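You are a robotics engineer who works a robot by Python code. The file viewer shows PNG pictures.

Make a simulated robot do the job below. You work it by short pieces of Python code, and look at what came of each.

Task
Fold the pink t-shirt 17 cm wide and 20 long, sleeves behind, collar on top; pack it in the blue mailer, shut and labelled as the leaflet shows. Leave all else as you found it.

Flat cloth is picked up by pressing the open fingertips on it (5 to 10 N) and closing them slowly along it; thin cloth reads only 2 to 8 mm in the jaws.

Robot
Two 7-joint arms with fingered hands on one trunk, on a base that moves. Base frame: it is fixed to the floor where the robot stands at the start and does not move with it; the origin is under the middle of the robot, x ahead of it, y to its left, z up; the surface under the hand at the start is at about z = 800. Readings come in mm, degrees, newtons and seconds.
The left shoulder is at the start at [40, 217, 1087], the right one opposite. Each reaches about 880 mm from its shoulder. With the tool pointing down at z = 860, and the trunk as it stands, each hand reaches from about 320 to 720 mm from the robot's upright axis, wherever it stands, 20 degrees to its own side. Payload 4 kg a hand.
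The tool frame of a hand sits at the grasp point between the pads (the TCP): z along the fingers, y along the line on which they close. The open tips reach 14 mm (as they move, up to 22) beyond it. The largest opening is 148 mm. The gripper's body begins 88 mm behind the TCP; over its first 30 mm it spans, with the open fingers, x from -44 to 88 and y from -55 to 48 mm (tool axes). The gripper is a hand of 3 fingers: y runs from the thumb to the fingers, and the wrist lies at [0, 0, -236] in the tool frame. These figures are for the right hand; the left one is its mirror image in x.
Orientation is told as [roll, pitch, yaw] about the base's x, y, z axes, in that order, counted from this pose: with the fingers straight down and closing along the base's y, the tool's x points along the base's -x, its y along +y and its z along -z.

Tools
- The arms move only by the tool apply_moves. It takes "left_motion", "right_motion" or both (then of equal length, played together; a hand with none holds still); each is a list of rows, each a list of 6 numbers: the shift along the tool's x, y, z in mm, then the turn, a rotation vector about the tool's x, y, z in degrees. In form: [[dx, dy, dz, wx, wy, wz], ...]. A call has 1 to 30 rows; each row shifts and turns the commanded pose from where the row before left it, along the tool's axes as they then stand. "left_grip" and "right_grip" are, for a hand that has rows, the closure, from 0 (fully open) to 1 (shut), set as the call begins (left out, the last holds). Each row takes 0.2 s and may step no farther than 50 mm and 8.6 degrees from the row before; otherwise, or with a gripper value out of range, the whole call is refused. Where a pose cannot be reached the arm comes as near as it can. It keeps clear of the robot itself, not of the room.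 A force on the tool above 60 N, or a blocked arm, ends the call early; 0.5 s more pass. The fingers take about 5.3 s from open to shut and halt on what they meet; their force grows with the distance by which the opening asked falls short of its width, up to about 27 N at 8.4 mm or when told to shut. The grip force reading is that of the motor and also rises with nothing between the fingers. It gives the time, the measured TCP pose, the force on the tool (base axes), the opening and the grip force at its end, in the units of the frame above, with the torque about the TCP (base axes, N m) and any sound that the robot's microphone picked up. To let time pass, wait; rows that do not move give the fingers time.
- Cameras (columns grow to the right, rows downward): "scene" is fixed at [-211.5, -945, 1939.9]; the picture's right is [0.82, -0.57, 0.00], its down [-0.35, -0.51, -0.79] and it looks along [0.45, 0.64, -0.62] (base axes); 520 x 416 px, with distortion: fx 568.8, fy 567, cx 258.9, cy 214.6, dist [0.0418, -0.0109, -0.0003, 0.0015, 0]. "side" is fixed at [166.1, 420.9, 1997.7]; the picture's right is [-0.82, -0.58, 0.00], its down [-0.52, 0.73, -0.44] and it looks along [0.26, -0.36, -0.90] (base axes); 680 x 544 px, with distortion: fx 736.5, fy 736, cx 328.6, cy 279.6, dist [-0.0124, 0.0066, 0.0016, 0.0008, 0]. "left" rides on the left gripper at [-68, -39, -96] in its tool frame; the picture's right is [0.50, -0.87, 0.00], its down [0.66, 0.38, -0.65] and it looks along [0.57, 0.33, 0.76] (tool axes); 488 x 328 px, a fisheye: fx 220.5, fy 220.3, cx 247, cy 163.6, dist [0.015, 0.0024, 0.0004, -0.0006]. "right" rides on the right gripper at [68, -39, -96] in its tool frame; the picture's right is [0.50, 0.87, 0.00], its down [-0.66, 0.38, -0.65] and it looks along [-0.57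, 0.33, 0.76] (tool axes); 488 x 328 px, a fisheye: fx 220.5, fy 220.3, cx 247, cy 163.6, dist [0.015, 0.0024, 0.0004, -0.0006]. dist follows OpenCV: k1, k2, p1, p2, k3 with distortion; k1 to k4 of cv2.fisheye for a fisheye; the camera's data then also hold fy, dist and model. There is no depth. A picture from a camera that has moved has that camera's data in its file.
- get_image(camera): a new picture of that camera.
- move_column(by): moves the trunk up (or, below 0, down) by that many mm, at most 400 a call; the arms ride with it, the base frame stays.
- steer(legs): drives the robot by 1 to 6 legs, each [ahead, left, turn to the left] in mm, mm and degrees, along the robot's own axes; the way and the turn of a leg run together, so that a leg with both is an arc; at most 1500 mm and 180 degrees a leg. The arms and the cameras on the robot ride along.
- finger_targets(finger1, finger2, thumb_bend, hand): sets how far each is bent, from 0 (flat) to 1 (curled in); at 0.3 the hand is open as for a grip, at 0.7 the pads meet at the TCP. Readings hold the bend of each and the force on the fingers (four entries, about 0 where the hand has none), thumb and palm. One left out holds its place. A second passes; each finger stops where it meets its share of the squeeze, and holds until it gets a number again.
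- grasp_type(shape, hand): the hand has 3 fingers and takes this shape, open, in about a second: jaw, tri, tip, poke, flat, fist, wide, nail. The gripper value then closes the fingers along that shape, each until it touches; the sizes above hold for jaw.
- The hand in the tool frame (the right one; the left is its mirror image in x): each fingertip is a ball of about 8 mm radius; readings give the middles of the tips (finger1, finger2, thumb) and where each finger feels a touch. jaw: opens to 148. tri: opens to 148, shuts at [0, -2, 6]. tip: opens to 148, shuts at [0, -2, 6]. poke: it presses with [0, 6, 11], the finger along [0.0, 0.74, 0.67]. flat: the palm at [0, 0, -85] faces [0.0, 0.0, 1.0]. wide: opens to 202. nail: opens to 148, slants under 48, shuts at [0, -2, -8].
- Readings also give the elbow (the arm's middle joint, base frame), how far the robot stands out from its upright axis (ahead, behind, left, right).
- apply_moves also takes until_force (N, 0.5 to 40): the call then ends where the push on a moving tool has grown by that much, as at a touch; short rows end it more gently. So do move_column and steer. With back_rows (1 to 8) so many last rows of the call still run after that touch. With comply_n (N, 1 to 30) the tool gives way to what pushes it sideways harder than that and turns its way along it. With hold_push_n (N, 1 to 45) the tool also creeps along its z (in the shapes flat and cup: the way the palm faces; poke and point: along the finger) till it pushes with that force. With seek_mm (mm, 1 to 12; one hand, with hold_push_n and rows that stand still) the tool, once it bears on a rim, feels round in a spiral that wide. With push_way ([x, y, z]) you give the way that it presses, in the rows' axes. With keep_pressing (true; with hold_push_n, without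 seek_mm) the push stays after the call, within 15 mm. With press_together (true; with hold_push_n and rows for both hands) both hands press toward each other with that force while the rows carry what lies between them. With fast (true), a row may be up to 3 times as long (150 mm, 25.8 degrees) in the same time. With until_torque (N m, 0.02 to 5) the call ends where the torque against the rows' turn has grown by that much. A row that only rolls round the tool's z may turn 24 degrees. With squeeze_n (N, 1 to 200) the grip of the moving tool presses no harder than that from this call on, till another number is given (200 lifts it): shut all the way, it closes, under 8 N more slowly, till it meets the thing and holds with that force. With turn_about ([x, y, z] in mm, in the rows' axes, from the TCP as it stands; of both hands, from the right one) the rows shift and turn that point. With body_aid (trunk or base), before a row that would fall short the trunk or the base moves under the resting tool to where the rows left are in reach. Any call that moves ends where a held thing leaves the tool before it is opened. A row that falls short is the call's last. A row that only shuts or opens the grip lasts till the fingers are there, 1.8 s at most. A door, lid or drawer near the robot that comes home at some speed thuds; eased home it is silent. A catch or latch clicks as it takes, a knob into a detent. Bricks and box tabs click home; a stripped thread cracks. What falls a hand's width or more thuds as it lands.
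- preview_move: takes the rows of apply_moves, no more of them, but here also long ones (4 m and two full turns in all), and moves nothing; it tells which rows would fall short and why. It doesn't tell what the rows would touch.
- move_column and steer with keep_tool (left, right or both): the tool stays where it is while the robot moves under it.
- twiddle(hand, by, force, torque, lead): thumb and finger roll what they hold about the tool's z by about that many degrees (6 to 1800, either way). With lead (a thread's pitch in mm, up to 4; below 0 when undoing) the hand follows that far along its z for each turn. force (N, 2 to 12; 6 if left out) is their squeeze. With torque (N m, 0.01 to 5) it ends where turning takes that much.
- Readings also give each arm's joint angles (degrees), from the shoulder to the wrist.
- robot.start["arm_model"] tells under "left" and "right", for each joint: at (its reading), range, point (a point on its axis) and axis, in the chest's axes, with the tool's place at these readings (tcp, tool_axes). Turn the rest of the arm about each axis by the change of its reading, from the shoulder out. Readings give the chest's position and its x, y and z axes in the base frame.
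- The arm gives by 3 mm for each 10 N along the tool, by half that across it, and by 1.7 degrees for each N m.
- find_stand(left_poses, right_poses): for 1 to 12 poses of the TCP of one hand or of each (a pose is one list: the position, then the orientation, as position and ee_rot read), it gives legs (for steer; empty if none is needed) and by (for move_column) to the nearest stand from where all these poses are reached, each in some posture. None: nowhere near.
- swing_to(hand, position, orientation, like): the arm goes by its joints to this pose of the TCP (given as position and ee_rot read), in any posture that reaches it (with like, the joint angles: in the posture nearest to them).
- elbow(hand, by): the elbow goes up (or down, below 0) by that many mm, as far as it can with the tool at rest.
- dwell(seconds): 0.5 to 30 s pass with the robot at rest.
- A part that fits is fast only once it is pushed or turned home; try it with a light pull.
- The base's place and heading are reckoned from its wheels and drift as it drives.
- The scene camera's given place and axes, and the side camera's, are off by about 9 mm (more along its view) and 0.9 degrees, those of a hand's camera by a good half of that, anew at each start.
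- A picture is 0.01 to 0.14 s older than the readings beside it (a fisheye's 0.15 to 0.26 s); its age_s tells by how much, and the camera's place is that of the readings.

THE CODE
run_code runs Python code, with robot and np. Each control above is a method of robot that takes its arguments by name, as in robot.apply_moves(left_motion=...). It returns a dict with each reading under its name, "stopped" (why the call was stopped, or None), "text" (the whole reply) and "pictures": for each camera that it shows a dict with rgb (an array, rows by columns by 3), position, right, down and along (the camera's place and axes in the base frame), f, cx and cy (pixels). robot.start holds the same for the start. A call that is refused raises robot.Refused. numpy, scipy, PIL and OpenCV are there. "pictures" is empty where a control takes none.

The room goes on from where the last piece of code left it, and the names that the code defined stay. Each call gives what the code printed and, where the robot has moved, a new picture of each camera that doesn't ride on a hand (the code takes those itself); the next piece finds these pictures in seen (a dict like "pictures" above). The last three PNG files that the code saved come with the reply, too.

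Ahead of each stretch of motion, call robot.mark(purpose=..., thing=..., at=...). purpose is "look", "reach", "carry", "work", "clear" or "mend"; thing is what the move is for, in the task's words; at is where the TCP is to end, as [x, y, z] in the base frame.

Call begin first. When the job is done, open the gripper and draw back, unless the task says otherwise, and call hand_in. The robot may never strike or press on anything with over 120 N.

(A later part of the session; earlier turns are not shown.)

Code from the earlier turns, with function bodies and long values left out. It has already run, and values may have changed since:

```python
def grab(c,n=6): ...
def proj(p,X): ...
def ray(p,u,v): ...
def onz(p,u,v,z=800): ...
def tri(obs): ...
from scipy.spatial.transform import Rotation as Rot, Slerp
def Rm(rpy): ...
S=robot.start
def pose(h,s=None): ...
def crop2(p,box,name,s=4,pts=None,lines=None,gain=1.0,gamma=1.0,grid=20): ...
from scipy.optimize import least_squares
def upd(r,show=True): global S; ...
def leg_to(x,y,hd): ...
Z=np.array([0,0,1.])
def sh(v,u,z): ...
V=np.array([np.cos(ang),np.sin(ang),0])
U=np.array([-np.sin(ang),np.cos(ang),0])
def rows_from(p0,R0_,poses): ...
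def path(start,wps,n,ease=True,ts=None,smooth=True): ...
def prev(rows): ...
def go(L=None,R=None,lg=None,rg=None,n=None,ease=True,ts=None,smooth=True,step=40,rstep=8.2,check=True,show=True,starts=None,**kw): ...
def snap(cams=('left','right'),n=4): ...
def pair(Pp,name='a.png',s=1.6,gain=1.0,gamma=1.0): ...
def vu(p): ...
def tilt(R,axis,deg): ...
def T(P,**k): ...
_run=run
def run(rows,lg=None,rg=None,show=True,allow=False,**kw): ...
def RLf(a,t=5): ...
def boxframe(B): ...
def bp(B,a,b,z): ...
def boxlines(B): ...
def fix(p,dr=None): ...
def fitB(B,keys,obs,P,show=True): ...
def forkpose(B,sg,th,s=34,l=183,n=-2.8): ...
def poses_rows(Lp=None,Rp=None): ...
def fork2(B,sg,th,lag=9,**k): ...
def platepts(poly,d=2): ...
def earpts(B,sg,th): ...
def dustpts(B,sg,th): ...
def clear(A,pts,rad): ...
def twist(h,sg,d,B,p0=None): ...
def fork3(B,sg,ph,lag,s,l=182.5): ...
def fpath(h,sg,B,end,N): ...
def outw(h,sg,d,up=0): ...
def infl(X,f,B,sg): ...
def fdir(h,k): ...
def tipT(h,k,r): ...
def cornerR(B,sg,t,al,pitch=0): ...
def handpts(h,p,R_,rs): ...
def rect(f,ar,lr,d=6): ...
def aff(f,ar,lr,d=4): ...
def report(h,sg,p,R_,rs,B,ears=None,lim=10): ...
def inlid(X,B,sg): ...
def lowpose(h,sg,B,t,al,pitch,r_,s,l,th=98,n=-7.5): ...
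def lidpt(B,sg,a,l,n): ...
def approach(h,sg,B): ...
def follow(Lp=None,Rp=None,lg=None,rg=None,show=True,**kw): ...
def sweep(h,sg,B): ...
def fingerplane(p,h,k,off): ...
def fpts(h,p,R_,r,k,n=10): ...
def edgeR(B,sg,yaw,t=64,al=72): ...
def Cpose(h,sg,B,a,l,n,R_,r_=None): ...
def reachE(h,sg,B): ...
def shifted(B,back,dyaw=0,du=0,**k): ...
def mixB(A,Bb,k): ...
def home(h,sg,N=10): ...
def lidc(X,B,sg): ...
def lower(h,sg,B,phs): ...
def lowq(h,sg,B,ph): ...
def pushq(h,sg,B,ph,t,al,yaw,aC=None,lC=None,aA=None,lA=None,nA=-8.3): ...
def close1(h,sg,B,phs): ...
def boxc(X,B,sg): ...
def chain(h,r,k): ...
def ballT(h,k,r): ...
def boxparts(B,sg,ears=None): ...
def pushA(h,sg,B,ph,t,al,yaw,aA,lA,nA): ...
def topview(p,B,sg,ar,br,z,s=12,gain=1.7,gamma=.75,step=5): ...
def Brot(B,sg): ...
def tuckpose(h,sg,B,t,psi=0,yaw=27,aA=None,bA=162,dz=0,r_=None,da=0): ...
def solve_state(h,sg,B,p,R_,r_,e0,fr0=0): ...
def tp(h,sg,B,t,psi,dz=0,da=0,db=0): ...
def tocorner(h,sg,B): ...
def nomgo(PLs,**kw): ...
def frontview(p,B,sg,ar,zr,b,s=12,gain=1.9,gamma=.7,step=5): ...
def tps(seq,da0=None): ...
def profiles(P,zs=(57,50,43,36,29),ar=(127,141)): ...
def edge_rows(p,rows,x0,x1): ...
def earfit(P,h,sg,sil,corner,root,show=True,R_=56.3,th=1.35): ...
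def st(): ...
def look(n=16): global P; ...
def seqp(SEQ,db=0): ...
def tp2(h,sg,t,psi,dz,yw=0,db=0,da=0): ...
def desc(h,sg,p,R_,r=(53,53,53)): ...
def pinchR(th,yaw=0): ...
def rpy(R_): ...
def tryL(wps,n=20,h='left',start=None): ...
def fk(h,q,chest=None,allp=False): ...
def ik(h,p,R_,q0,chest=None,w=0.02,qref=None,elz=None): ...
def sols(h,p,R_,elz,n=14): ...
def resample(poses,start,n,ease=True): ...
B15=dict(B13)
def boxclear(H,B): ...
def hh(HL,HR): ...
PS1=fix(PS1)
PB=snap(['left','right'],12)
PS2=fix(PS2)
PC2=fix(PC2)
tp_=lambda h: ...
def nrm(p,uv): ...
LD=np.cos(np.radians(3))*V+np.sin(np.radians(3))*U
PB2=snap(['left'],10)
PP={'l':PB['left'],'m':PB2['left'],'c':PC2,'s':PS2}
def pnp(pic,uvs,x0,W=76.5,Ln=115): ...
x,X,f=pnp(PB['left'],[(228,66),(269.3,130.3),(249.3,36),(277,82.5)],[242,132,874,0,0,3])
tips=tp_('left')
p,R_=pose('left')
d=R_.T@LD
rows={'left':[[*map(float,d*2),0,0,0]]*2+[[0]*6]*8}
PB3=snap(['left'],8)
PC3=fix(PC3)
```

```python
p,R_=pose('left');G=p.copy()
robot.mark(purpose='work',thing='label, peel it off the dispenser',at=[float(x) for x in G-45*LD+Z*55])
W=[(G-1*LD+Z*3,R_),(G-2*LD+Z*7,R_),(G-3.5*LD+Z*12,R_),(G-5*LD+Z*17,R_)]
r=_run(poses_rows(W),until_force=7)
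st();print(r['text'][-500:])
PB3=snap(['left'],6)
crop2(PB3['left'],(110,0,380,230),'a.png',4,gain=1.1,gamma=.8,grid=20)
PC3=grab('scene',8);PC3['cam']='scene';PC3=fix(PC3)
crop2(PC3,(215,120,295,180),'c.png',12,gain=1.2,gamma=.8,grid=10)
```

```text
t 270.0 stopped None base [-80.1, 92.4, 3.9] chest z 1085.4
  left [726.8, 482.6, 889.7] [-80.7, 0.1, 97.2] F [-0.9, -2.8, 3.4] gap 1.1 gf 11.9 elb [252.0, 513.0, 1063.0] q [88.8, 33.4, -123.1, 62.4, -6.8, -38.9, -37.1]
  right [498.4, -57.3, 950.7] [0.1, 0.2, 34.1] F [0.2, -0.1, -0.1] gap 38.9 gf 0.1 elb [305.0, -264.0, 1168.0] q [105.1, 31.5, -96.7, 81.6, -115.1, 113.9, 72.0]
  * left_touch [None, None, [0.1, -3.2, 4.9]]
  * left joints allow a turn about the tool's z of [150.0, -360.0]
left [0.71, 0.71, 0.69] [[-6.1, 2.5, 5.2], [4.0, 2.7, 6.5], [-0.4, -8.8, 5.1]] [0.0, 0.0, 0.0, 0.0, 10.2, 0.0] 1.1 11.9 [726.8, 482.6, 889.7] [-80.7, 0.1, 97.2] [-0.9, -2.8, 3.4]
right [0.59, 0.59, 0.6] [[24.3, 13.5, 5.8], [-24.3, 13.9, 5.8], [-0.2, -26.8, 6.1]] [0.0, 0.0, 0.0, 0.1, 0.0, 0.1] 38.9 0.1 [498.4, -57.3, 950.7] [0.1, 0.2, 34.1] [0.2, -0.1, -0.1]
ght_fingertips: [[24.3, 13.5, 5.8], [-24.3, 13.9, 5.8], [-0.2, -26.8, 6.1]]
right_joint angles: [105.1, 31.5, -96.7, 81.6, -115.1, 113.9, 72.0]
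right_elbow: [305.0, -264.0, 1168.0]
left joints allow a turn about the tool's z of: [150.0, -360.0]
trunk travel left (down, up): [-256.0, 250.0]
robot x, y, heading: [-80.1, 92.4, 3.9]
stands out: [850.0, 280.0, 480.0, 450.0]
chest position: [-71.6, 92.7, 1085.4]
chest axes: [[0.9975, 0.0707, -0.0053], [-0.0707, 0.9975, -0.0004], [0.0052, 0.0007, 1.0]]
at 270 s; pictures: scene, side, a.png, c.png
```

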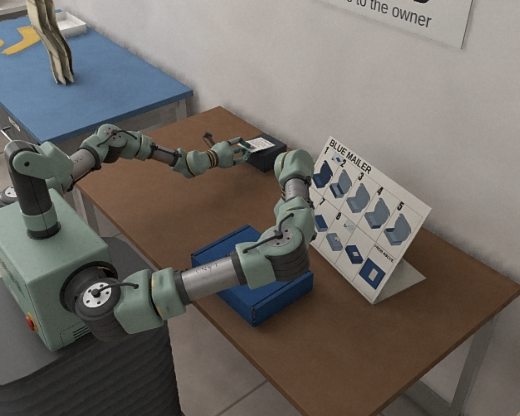

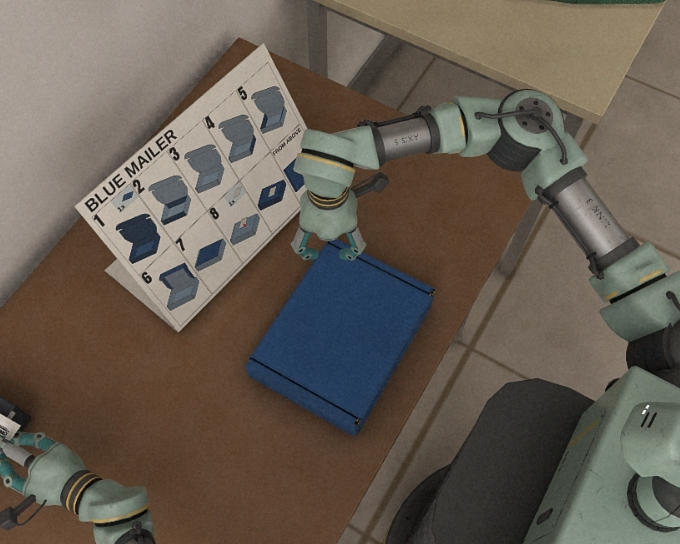

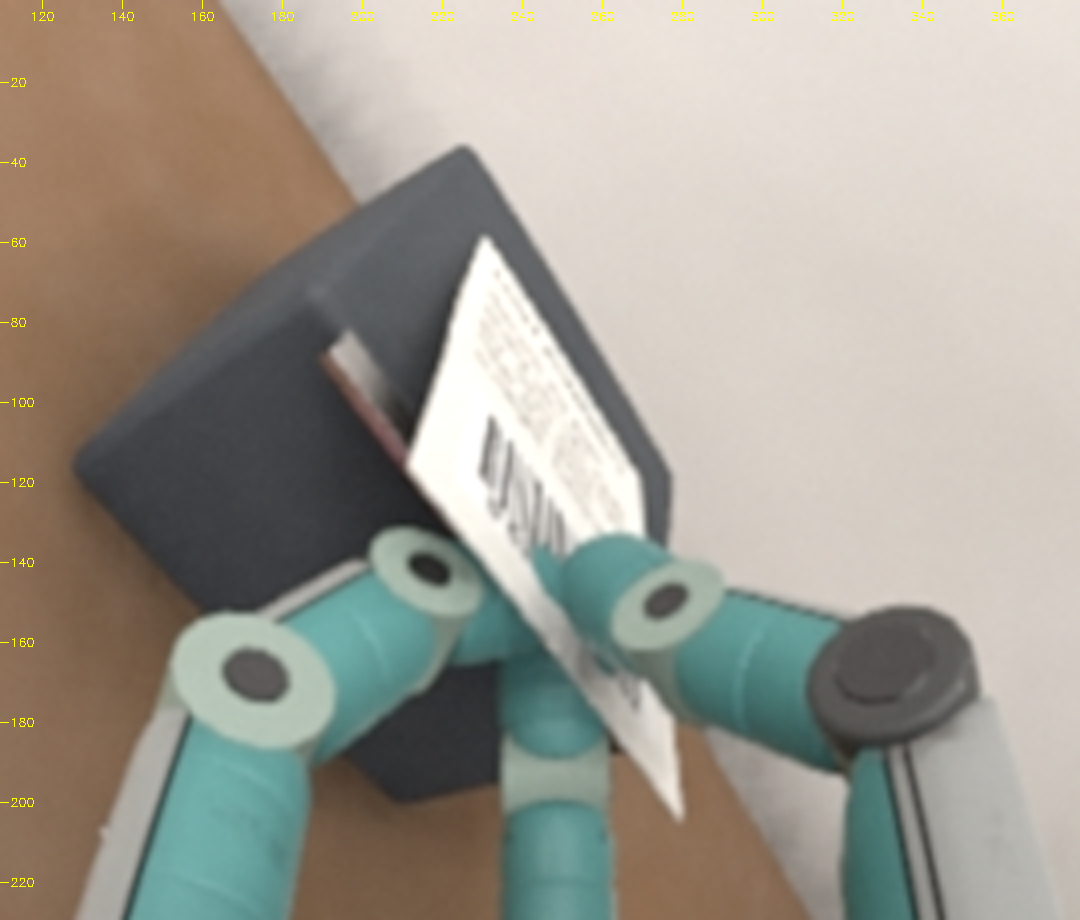

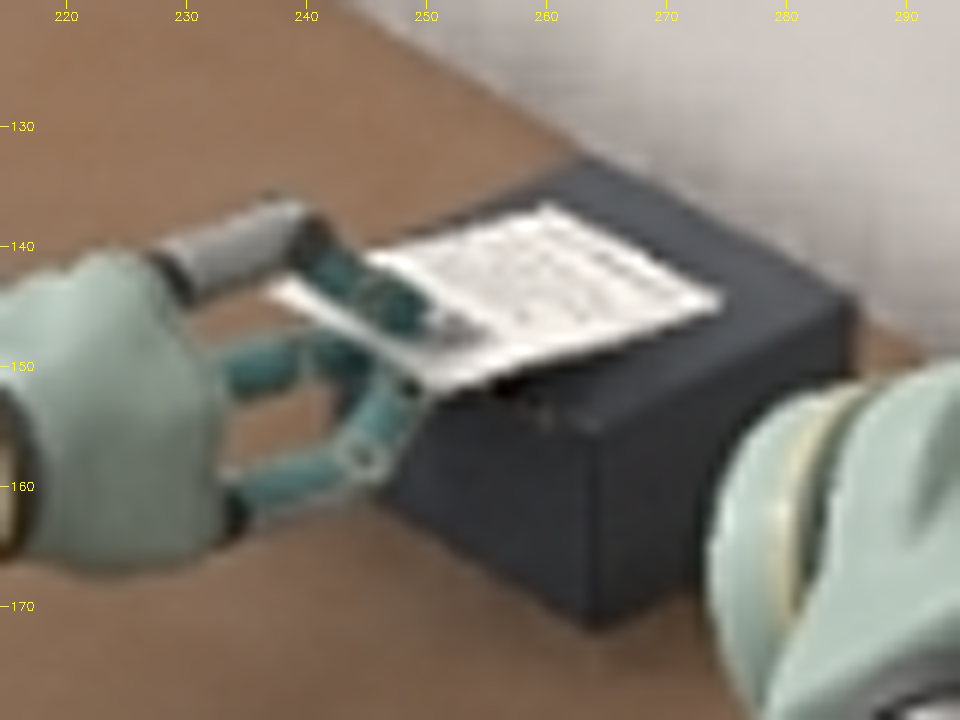

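```python
p,R_=pose('left')
robot.mark(purpose='carry',thing='label, to the lid of the blue mailer',at=[float(x) for x in sh(-138,-330,895)])
r=go(L=[(p-8*LD+Z*25,R_),(p-45*LD+Z*62-U*10,R_)],n=7)
st()
PB3=snap(['left'],6)
crop2(PB3['left'],(110,0,380,230),'a.png',4,gain=1.1,gamma=.8,grid=20)
PC3=grab('scene',8);PC3['cam']='scene';PC3=fix(PC3)
crop2(PC3,(195,105,295,180),'c.png',10,gain=1.2,gamma=.8,grid=10)
```

```text
t 271.8 stopped None base [-80.1, 92.4, 3.9] chest z 1085.9
  left [682.9, 466.7, 951.6] [-80.7, 0.1, 97.2] F [-0.9, -2.8, 4.1] gap 1.1 gf 11.6 elb [221.0, 553.0, 1110.0] q [97.7, 41.4, -122.1, 83.2, 6.9, -49.4, -48.1]
  right [498.5, -57.4, 950.4] [0.1, 0.2, 34.1] F [0.9, 0.1, -0.1] gap 38.9 gf 0.1 elb [306.0, -264.0, 1168.0] q [105.0, 31.5, -96.7, 81.5, -115.2, 113.9, 72.0]
  * left_touch [None, None, [-0.1, -2.6, 5.4]]
  * left joints allow a turn about the tool's z of [140.0, -360.0]
left [0.71, 0.71, 0.69] [[-6.1, 2.5, 5.2], [4.0, 2.7, 6.5], [-0.4, -8.8, 5.1]] [0.1, 0.1, 0.0, 0.0, 10.1, 0.0] 1.1 11.6 [682.9, 466.7, 951.6] [-80.7, 0.1, 97.2] [-0.9, -2.8, 4.1]
right [0.59, 0.59, 0.6] [[24.3, 13.5, 5.8], [-24.3, 13.9, 5.8], [-0.2, -26.8, 6.1]] [0.1, 0.1, 0.1, 0.0, 0.0, 0.0] 38.9 0.1 [498.5, -57.4, 950.4] [0.1, 0.2, 34.1] [0.9, 0.1, -0.1]
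at 272 s; pictures: scene, side, a.png, c.png
```

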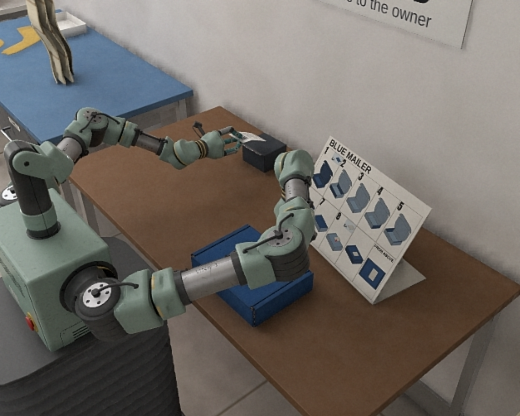

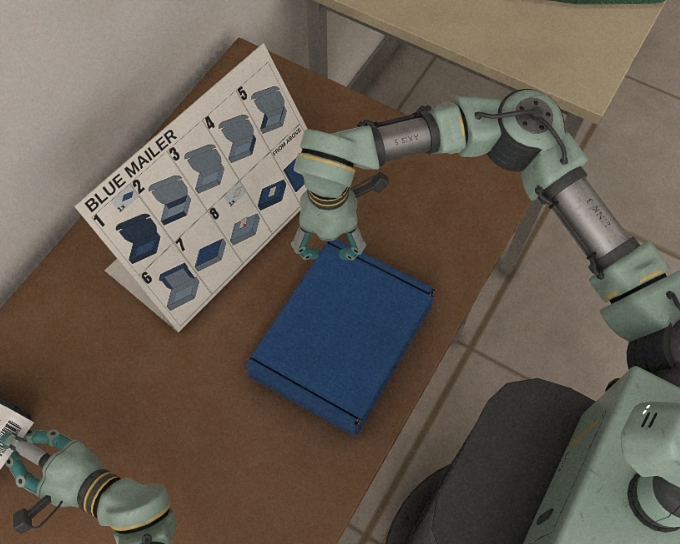

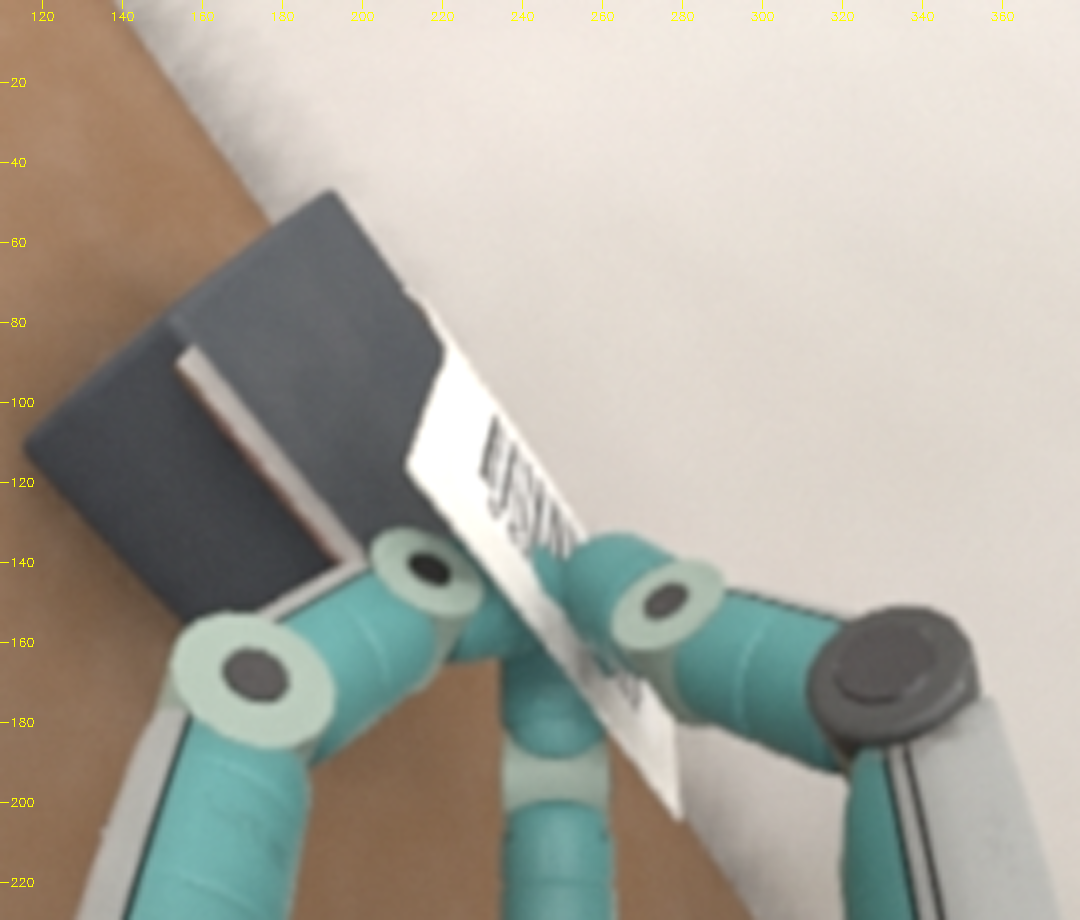

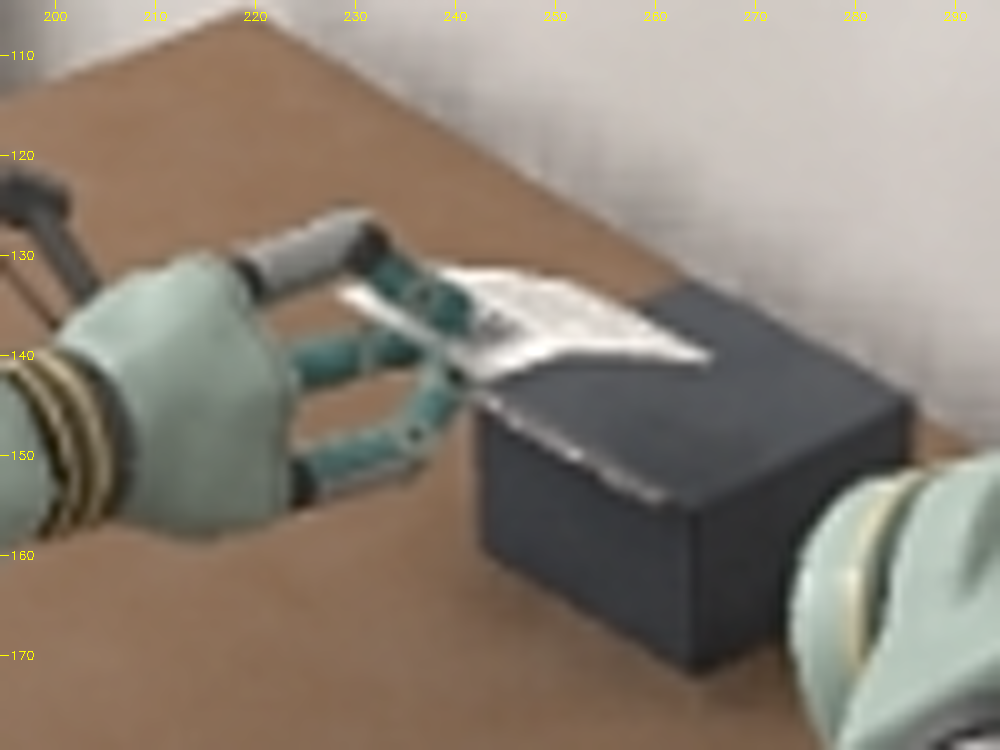

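```python
p,R_=pose('left')
def onplane(pic,uv,P0,n):
    D=ray(pic,*uv);o=np.array(pic['position']);return o+D*((P0-o)@n)/(D@n)
xL=p+R_[:,0]*-37.6;xR=p+R_[:,0]*38.9
for nm,pic,uv,P0 in(('NL',PB3['left'],(211,116.3),xL),('k1',PB3['left'],(220.7,86),xL),('k2',PB3['left'],(216,78),xL),('FL',PB3['left'],(210.3,71),xL),('NR',PB3['left'],(280.3,205.3),xR),('NRs',PC3,(242.3,142.5),xR),('ks',PC3,(252,139.7),xR),('FRs',PC3,(265.7,140.8),xR)):
    X=onplane(pic,uv,P0,R_[:,0]);print(nm,(R_.T@(X-p)).round(1),'fwd,down',round((X-p)@LD,1),round(X[2]-p[2],1))
PS2=grab('side',12);PS2['cam']='side';PS2=fix(PS2)
crop2(PS1,(235,225,445,445),'b.png',5,gain=2,gamma=.7,grid=20)
```

```text
NL [-37.6  -1.4  -8.2] fwd,down -7.9 2.7
k1 [-37.6  -1.6  32.3] fwd,down 32.1 -3.7
k2 [-37.6   6.7  61.4] fwd,down 59.5 -16.6
FL [-37.6  20.  103.9] fwd,down 99.3 -36.6
NR [38.9 -2.  -8.5] fwd,down -8.0 3.4
NRs [ 38.9  -1.  -14.3] fwd,down -13.9 3.4
ks [38.9 -1.1 29.2] fwd,down 29.0 -3.6
FRs [38.9 18.5 95.9] fwd,down 91.6 -33.7
at 272 s; pictures: b.png
```

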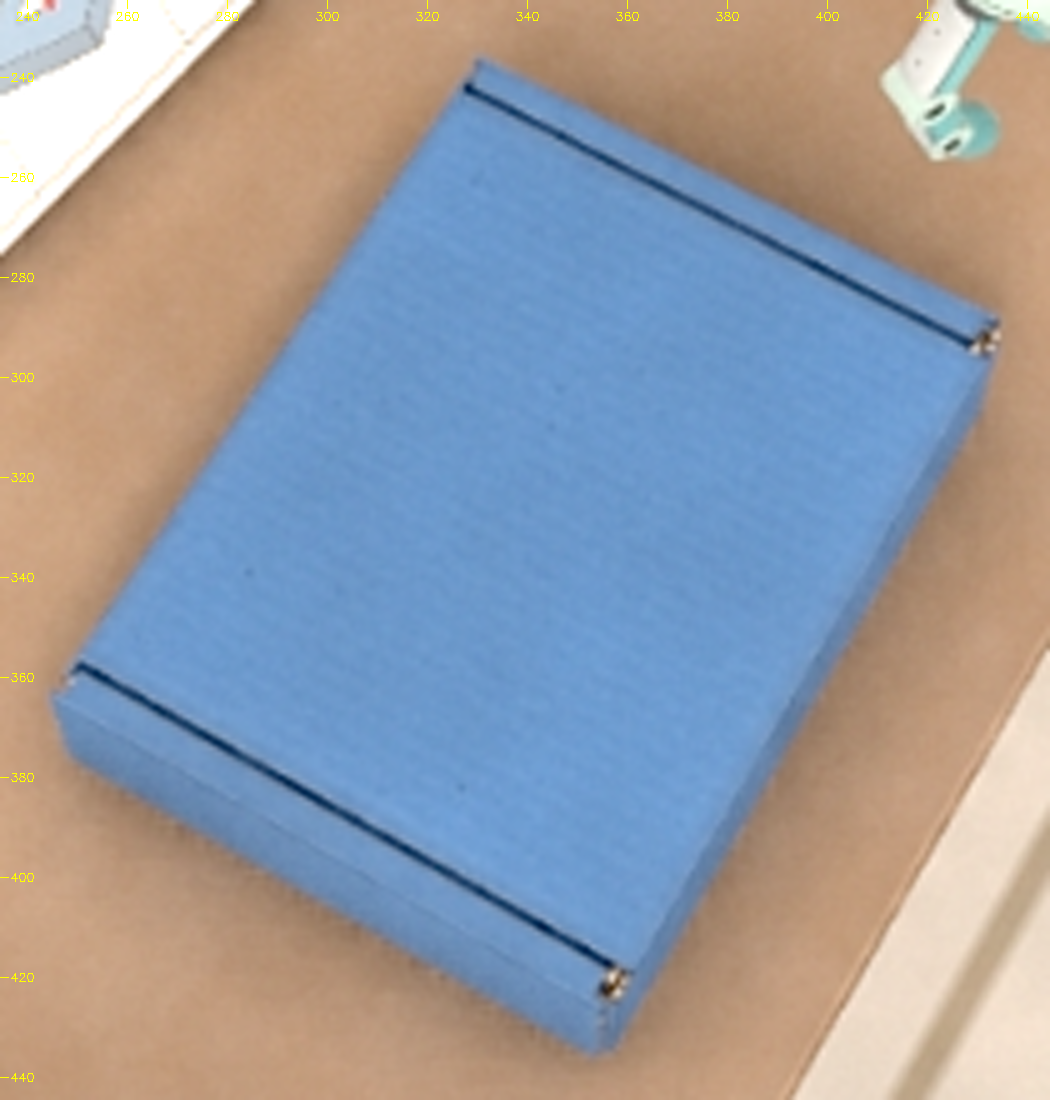

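```python
obs=[(PS1,lambda b:bp(b,-137.7,-1.5,65.3),(330,236.3)),(PS1,lambda b:bp(b,-137.7,204.5,65.3),(434.7,288.5)),(PS1,lambda b:bp(b,137.7,-1.5,65.3),(244.7,363.3)),(PS1,lambda b:bp(b,137.7,204.5,65.3),(353.3,423.5))]
B16=fitB(B15,['v','u','yaw'],obs,None)
def labelposes(B,th=24):
    O,ea,eb=boxframe(B);Rp=pinchR(th,B['yaw']);c=O-19*ea
    far=c+45.5*eb+65.8*Z
    return far,Rp,ea,eb
far,Rp,ea,eb=labelposes(B16);print(vu(far))
SB=np.array([-680,-330.]);SA=vu(np.r_[S['robot x, y, heading'][:2],0])[:2];sft=(SA-SB)[0]*V+(SA-SB)[1]*U;print(SA,SA-SB)
pre=(far+86*eb+Z*95+sft,Rp);touch=(far+88*eb+Z*59+sft,Rp);fin=(far+104*eb+Z*21+sft,Rp);wd=(far+140*eb+Z*35+sft,Rp)
p,R_=pose('left')
PLc=path((p,R_),[(p-110*LD-U*90+Z*12,pinchR(14,2)),pre],16)
rowsL=rows_from(p,R_,PLc+[touch,fin,fin,wd])
pr,Rr=pose('right');RW=Rm([0,0,34+B16['yaw']])
rowsR=rows_from(pr,Rr,[(pr,Rr)]*17+[(far+18*eb+Z*60+sft,RW),(far+18*eb+Z*15+sft,RW),(far+18*eb+Z*15+sft,RW)])
print(prev({'left':rowsL,'right':rowsR}))
print(hh(handpts('left',*fin,8),handpts('right',far+18*eb+Z*15+sft,RW,22)),boxclear(handpts('left',fin[0]-sft,Rp,8),B16))
q=np.array(S['left_joint angles'])
for W in PLc[3::4]+[touch,fin,wd]:
    q,e=ik('left',*W,q,w=.02);print(q.round(),round(e,1),vu(fk('left',q,None,True)[2][3]).round(),vu(fk('left',q,None,True)[2][4]).round())
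```

```text
{'v': np.float64(9.4), 'u': np.float64(-311.4), 'yaw': np.float64(0.5)} res [[-0.1, -1.0], [-0.6, -0.0], [-0.6, -1.2], [1.2, 1.9]]
[ -35.9 -330.9  866.1]
[-585.2 -197.6] [ 94.8 132.4]
every row is in reach
left fingertips at the last pose, as now bent (base frame): [[425.0, 133.0, 894.0], [427.0, 123.0, 893.0], [430.0, 128.0, 905.0]]
right fingertips at the last pose, as now bent (base frame): [[517.0, 135.0, 876.0], [557.0, 162.0, 876.0], [560.0, 115.0, 876.0]]
(np.float64(17.61268193083891), 'f2', 'f0') 4.9480482102254655
[ 101.   43. -122.  101.   18.  -65.  -49.] 0.0 [-261.  251. 1126.] [-190.  202. 1090.]
[ 103.   38. -119.  119.   37.  -90.  -43.] 0.0 [-241.  221. 1140.] [-196.  147. 1104.]
[ 104.   22. -115.  126.   60. -112.  -27.] 0.0 [-200.  128. 1160.] [-186.   42. 1123.]
[ 106.    9. -113.  122.   73. -119.  -19.] 0.0 [-187.   46. 1174.] [-186.  -40. 1138.]
[ 101.    8. -116.  121.   70. -120.  -16.] 0.0 [-181.   40. 1146.] [-182.  -44. 1106.]
[  97.    6. -119.  122.   69. -125.   -9.] 0.0 [-177.   29. 1117.] [-185.  -52. 1071.]
[ 101.    2. -121.  129.   80. -134.    4.] 0.0 [-180.    6. 1143.] [-200.  -71. 1093.]
at 272 s; pictures: scene, side
```

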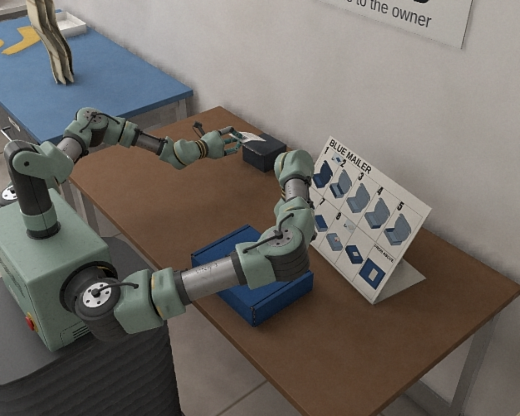

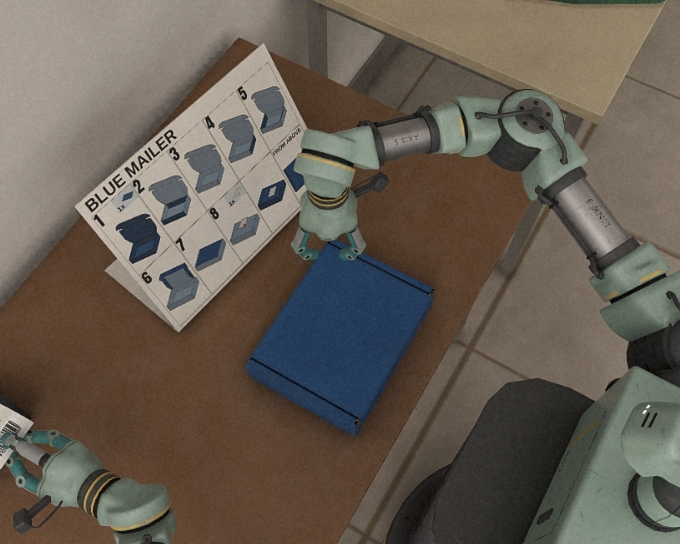

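```python
robot.mark(purpose='carry',thing='label, to the lid of the blue mailer',at=[float(x) for x in fin[0]-sft])
r=run(poses_rows(PLc))
tgt=sh(*SB,0);leg=leg_to(tgt[0],tgt[1],3.9);print(leg)
r=upd(robot.steer(legs=[leg]))
print(vu(pose('left')[0]),vu(pose('right')[0]));st()
PD=snap(['left','right'],10);pair(PD,'hands.png',gain=1.1)
PS3=grab('side',12);PS3['cam']='side';PS3=fix(PS3)
PC3=grab('scene',12);PC3['cam']='scene';PC3=fix(PC3)
crop2(PS3,(235,205,475,445),'b.png',4,pts=tp_('left')+tp_('right'),gain=1.6,gamma=.7,grid=20)
crop2(PC3,(180,195,330,335),'c.png',7,pts=tp_('left')+tp_('right'),gain=1.5,gamma=.7,grid=20)
```

```text
t 276.1 stopped None base [-80.1, 92.4, 3.9] chest z 1084.2
  left [476.4, 131.3, 958.7] [-66.3, -0.1, 94.6] F [-1.5, -3.0, 3.6] gap 1.1 gf 11.4 elb [303.0, 373.0, 1149.0] q [101.6, 10.3, -108.3, 123.1, 74.6, -125.2, -19.2]
  right [498.6, -58.5, 950.2] [0.2, 0.1, 34.1] F [0.6, 0.1, 0.1] gap 38.9 gf 0.1 elb [305.0, -264.0, 1166.9] q [105.2, 31.5, -96.7, 81.4, -115.1, 114.0, 71.8]
  * left_touch [None, None, [0.5, -2.9, 5.6]]
  * left joints allow a turn about the tool's z of [170.0, -280.0]
[-94.189345871879, -132.84619910301848, 0.0]
t 278.3 stopped None base [-159.4, -44.8, 4.1] chest z 1084.2
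  left [394.7, -6.4, 958.5] [-66.3, -0.1, 94.7] F [-2.0, -2.7, 3.5] gap 1.1 gf 12.2 elb [220.9, 235.0, 1149.0] q [101.6, 10.4, -108.3, 123.2, 74.6, -125.2, -19.1]
  right [417.5, -196.3, 950.1] [0.2, 0.2, 34.2] F [0.4, -0.1, -0.1] gap 38.9 gf 0.1 elb [224.0, -402.0, 1167.0] q [105.2, 31.4, -96.7, 81.3, -115.1, 114.0, 71.8]
  * left_touch [None, None, [-0.3, -3.1, 5.3]]
[-118.8 -330.5  958.5] [-109.8 -521.5  950.1]
left [0.71, 0.71, 0.69] [[-6.1, 2.5, 5.2], [4.0, 2.7, 6.5], [-0.4, -8.8, 5.1]] [0.0, 0.1, 0.0, 0.0, 10.1, 0.0] 1.1 12.2 [394.7, -6.4, 958.5] [-66.3, -0.1, 94.7] [-2.0, -2.7, 3.5]
right [0.59, 0.59, 0.6] [[24.3, 13.5, 5.8], [-24.3, 13.9, 5.8], [-0.2, -26.8, 6.1]] [0.1, 0.0, 0.0, 0.0, 0.0, 0.0] 38.9 0.1 [417.5, -196.3, 950.1] [0.2, 0.2, 34.2] [0.4, -0.1, -0.1]
at 278 s; pictures: scene, side, hands.png, b.png, c.png
```

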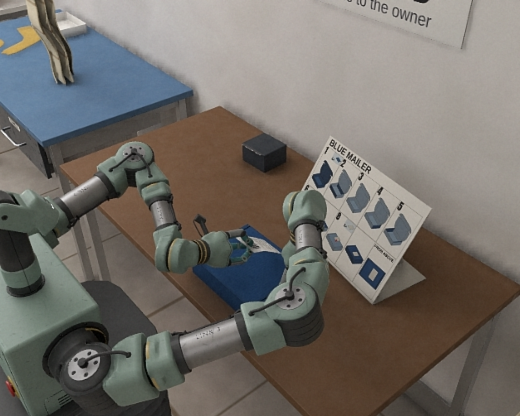

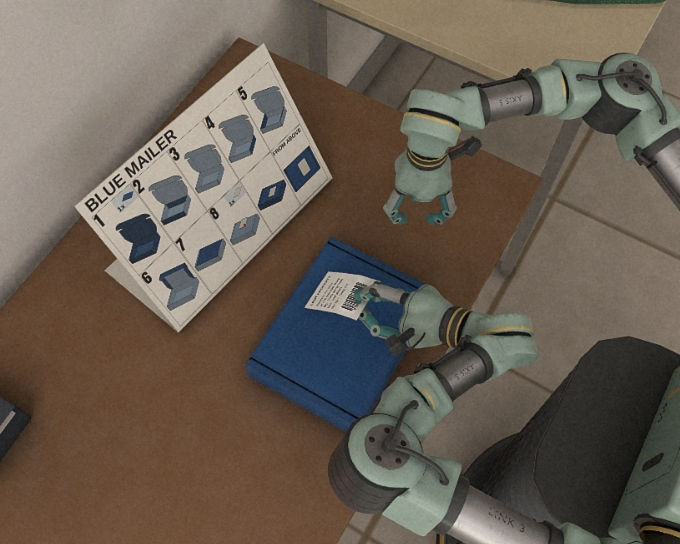

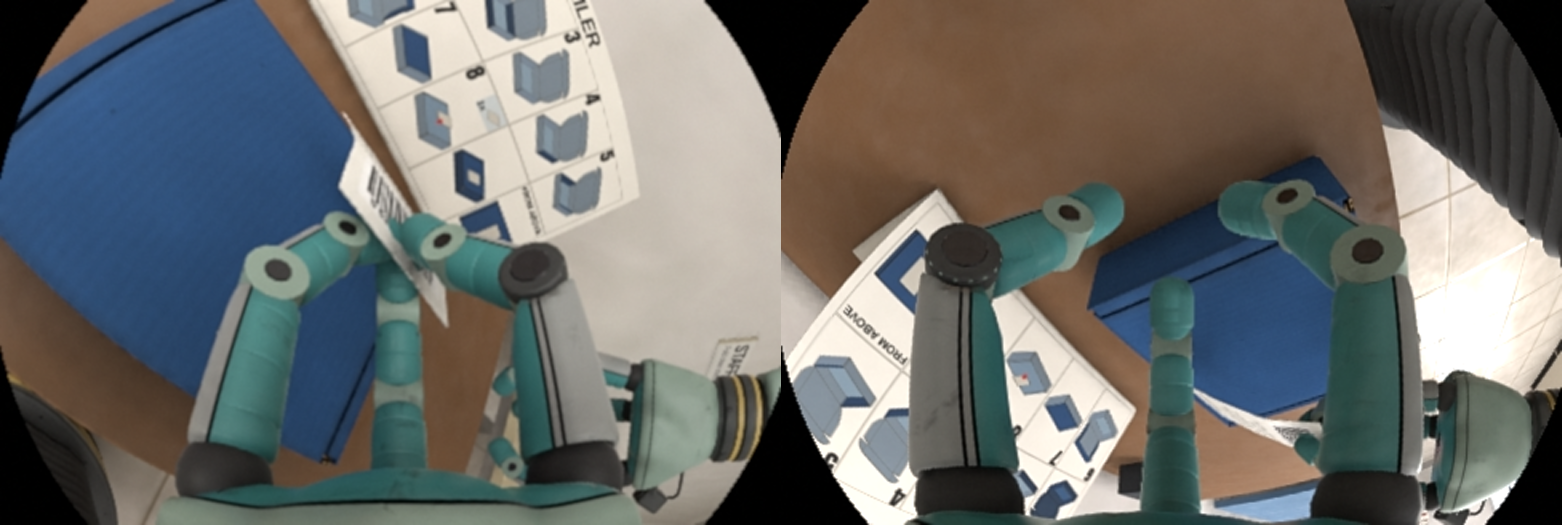

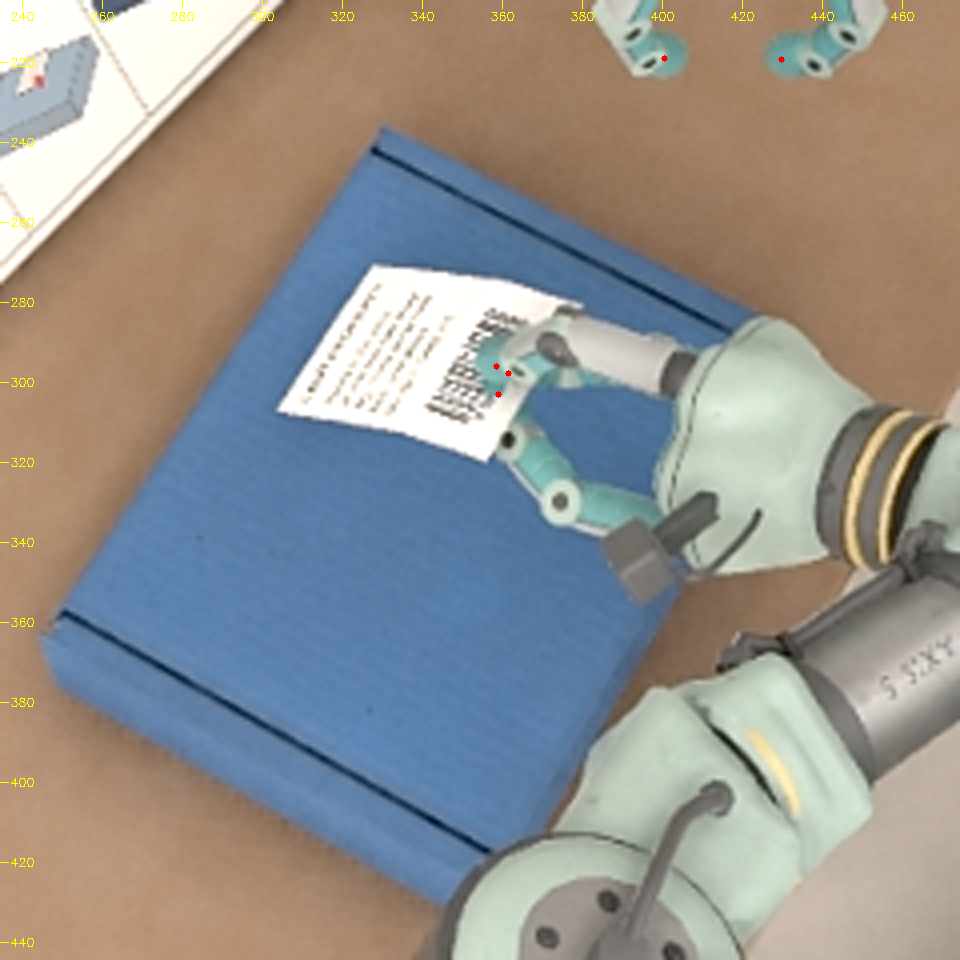

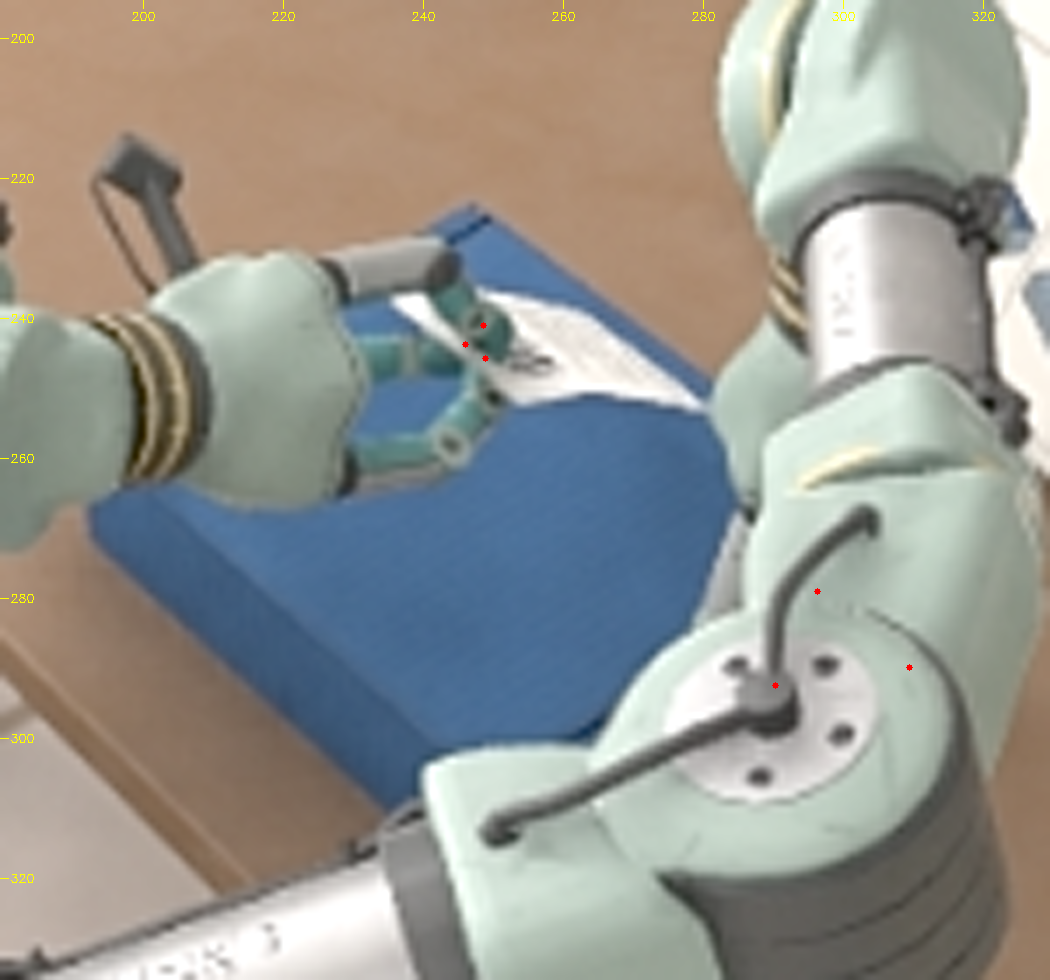

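```python
PP={'l':PD['left'],'r':PD['right'],'c':PC3,'s':PS3}
O,ea,eb=boxframe(B16);p,R_=pose('left')
for nm,k in(('NL',dict(l=(211.3,116.3),c=(235,236.7),s=(356,320))),('NR',dict(l=(280.3,205.3),c=(252.7,252.5),s=(380.3,280.8))),('FL',dict(l=(214.4,70),s=(303.2,307.3))),('FR',dict(c=(281,253.3),s=(327.7,270.5)))):
    X,e=tri([(PP[c],*uv) for c,uv in k.items()]);print(nm,boxc(X,B16,1).round(1),e,'tool',(R_.T@(X-p)).round(1))
for nm,uv,zz in(('FR',(327.7,270.5),899),('FL',(303.2,307.3),899),('NL',(356,320),963),('NR',(380.3,280.8),963)): print(nm,boxc(onz(PS3,*uv,zz),B16,1).round(1))
print('tcp',boxc(p,B16,1).round(1))
top=[[bp(B16,137.7,-1.5,65.3),bp(B16,137.7,204.5,65.3),bp(B16,-137.7,204.5,65.3),bp(B16,-137.7,-1.5,65.3),bp(B16,137.7,-1.5,65.3)]]+[[bp(B16,s*124.5,0,65.3),bp(B16,s*124.5,204,65.3)] for s in(1,-1)]
crop2(PD['left'],(0,0,300,320),'a.png',3,lines=top,gain=1.5,gamma=.75,grid=20)
crop2(PD['right'],(170,80,400,310),'b.png',4,lines=top,gain=1.5,gamma=.75,grid=20)
```

```text
NL [ 19.7 136.2 164. ] [0.4, 0.2, 0.4] tool [-37.6  -2.1  -9.4]
NR [-57.1 136.9 163.2] [1.6, 2.2, 1.2] tool [39.2 -1.2 -9.8]
FL [ 18.8  39.9 101.6] [0.3, 0.3] tool [-36.5  16.2 103.9]
FR [-58.   41.6 103.4] [1.0, 1.0] tool [ 40.2  15.2 101.5]
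FR [-60.6  39.4  98.7]
FL [18.  39.1 98.7]
NL [ 18.9 136.3 162.7]
NR [-58.5 136.2 162.7]
tcp [-17.8 128.4 158.2]
at 278 s; pictures: a.png, b.png
```

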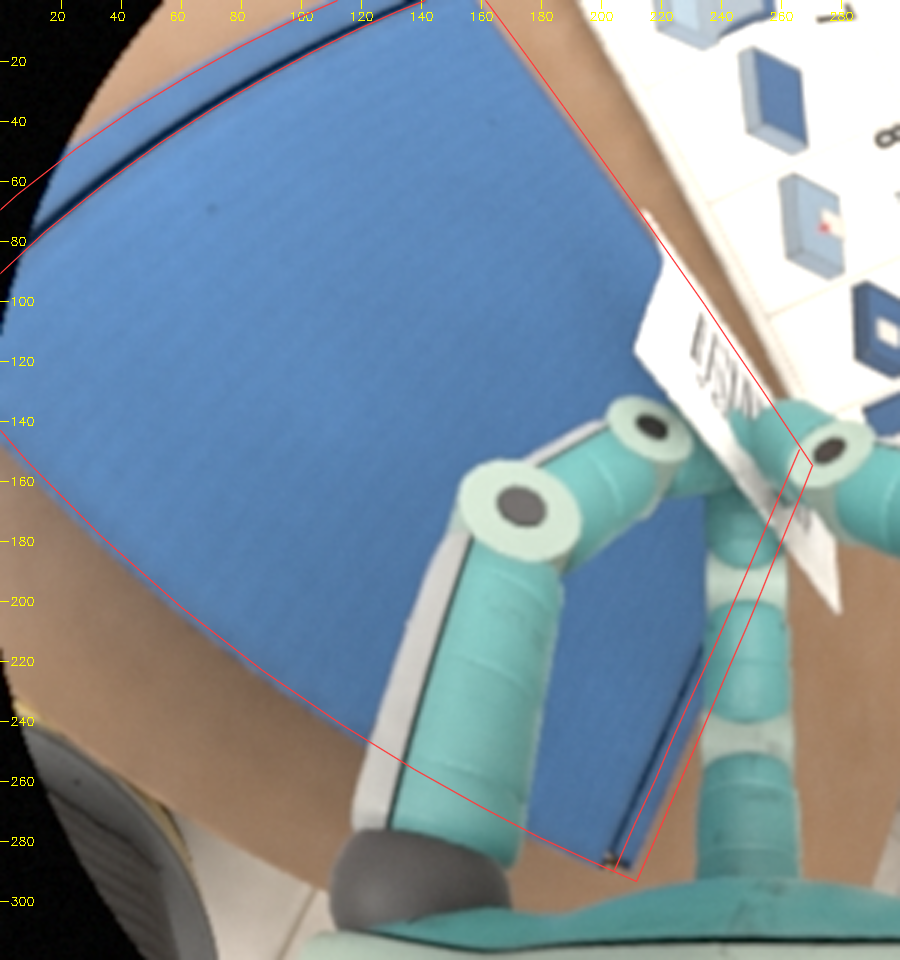

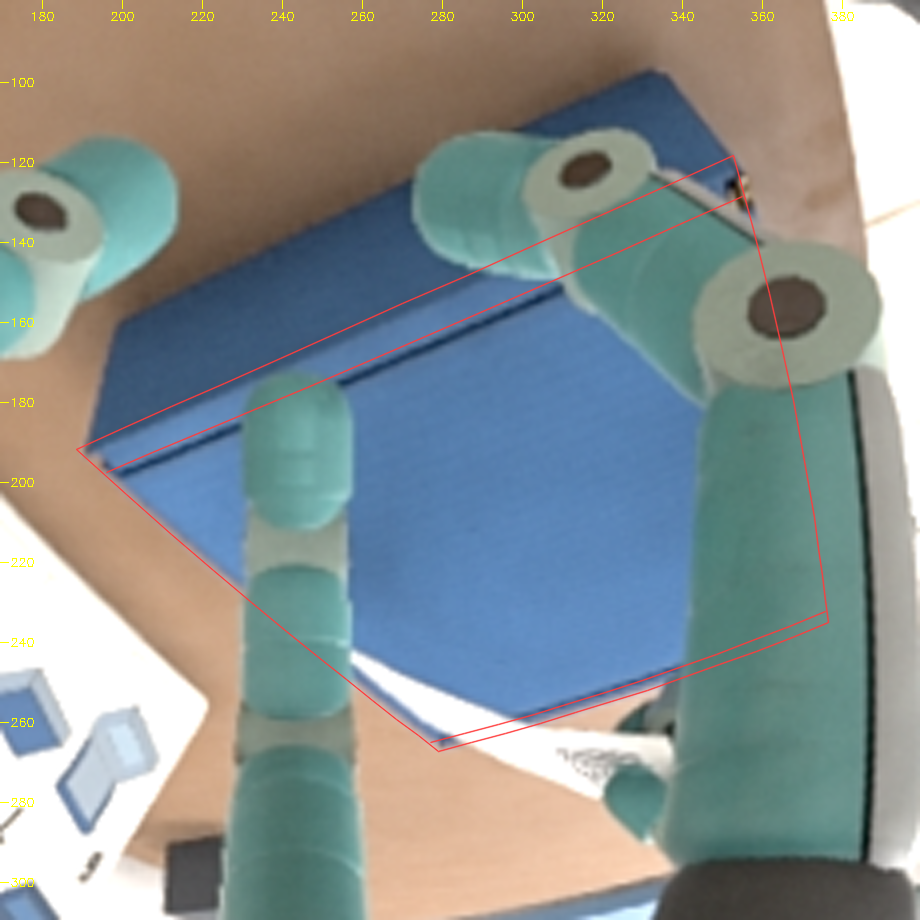

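```python
p,R_=pose('left');Rp=tilt(R_,Z,0.5);a0=boxc(p,B16,1)[0]+0.2
Lw=lambda b,h:(bp(B16,a0,b,65.5+h),Rp)
PLl=[Lw(*q) for q in[(129,89),(130.3,81),(131.7,72),(132.8,63),(133.6,56.5),(136.5,52),(139.3,47),(142,41.5),(144,35.5),(145.4,30),(146.1,25.5),(146.4,22.5),(146.5,21.2)]]
RW=Rm([0,0,34+B16['yaw']])
Rw=lambda b,h:(bp(B16,-19,b,65.6+15+h),RW)
PRr=path(pose('right'),[(bp(B16,-95,72,65.6+15+62),RW),Rw(63,22)],len(PLl),True)
for a,b in zip(PLl,PRr): print(boxc(a[0],B16,1).round(),boxc(b[0],B16,1).round(),hh(handpts('left',*a,8),handpts('right',*b,24))[0].round(),round(boxclear(handpts('left',*a,8),B16)))
rows=poses_rows(PLl,PRr);tx=prev(rows);print(tx);assert 'every row' in tx
robot.mark(purpose='carry',thing='label, lay it on the lid of the blue mailer',at=[float(x) for x in PLl[-1][0]])
r=run(rows,None,0.81)
st()
PD=snap(['left','right'],8);pair(PD,'hands.png',gain=1.1)
PS3=grab('side',10);PS3['cam']='side';PS3=fix(PS3)
lab=[[bp(B16,19,45.5,65.8),bp(B16,19,160.5,65.8),bp(B16,-57,160.5,65.8),bp(B16,-57,45.5,65.8),bp(B16,19,45.5,65.8)]]
crop2(PS3,(275,235,415,365),'b.png',7,lines=lab,gain=1.4,gamma=.7,grid=20)
crop2(PD['right'],(140,70,400,280),'c.png',4,lines=lab,gain=1.1,gamma=.75,grid=20)
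```

```text
[-18. 129. 154.] [-201.  116.  150.] 117.0 73
[-18. 130. 146.] [-189.  109.  150.] 112.0 65
[-18. 132. 138.] [-175.  102.  149.] 107.0 56
[-18. 133. 128.] [-159.   93.  148.] 101.0 47
[-18. 134. 122.] [-141.   85.  147.] 91.0 40
[-18. 136. 118.] [-122.   78.  145.] 82.0 36
[-18. 139. 112.] [-103.   73.  143.] 72.0 31
[-18. 142. 107.] [-84.  70. 140.] 58.0 25
[-18. 144. 101.] [-66.  68. 133.] 45.0 19
[-18. 145.  96.] [-51.  66. 125.] 36.0 14
[-18. 146.  91.] [-37.  65. 116.] 29.0 9
[-18. 146.  88.] [-27.  64. 108.] 25.0 6
[-18. 146.  87.] [-19.  63. 103.] 23.0 5
every row is in reach
left fingertips at the last pose, as now bent (base frame): [[379.0, -2.0, 883.0], [381.0, -12.0, 882.0], [385.0, -8.0, 894.0]]
right fingertips at the last pose, as now bent (base frame): [[432.0, -3.0, 897.0], [472.0, 24.0, 897.0], [475.0, -24.0, 898.0]]
t 282.4 stopped None base [-159.4, -44.7, 4.1] chest z 1084.2
  left [376.2, -7.8, 887.0] [-66.3, -0.1, 95.1] F [-1.4, -2.6, 3.4] gap 1.1 gf 12.2 elb [229.0, 218.0, 1095.0] q [93.6, 7.4, -115.0, 123.2, 70.8, -131.9, -9.1]
  right [460.1, -1.5, 903.8] [0.0, -0.1, 34.6] F [0.0, 0.0, -0.4] gap 27.8 gf 0.1 elb [254.0, -198.0, 1135.0] q [98.4, -1.1, -97.2, 45.8, -114.6, 110.0, 70.3]
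  * left_touch [None, None, [-0.1, -3.3, 4.7]]
  * left joints allow a turn about the tool's z of [180.0, -260.0]
  * right joints allow a turn about the tool's z of [110.0, -240.0]
left [0.71, 0.71, 0.69] [[-6.1, 2.5, 5.2], [4.0, 2.7, 6.5], [-0.4, -8.8, 5.1]] [0.0, 0.0, 0.0, 0.1, 10.3, 0.0] 1.1 12.2 [376.2, -7.8, 887.0] [-66.3, -0.1, 95.1] [-1.4, -2.6, 3.4]
right [0.63, 0.63, 0.63] [[18.2, 10.3, 5.8], [-18.9, 10.6, 6.3], [0.3, -20.5, 5.6]] [0.0, 0.0, 0.0, 0.0, 0.0, 0.1] 27.8 0.1 [460.1, -1.5, 903.8] [0.0, -0.1, 34.6] [0.0, 0.0, -0.4]
at 282 s; pictures: scene, side, hands.png, b.png, c.png
```

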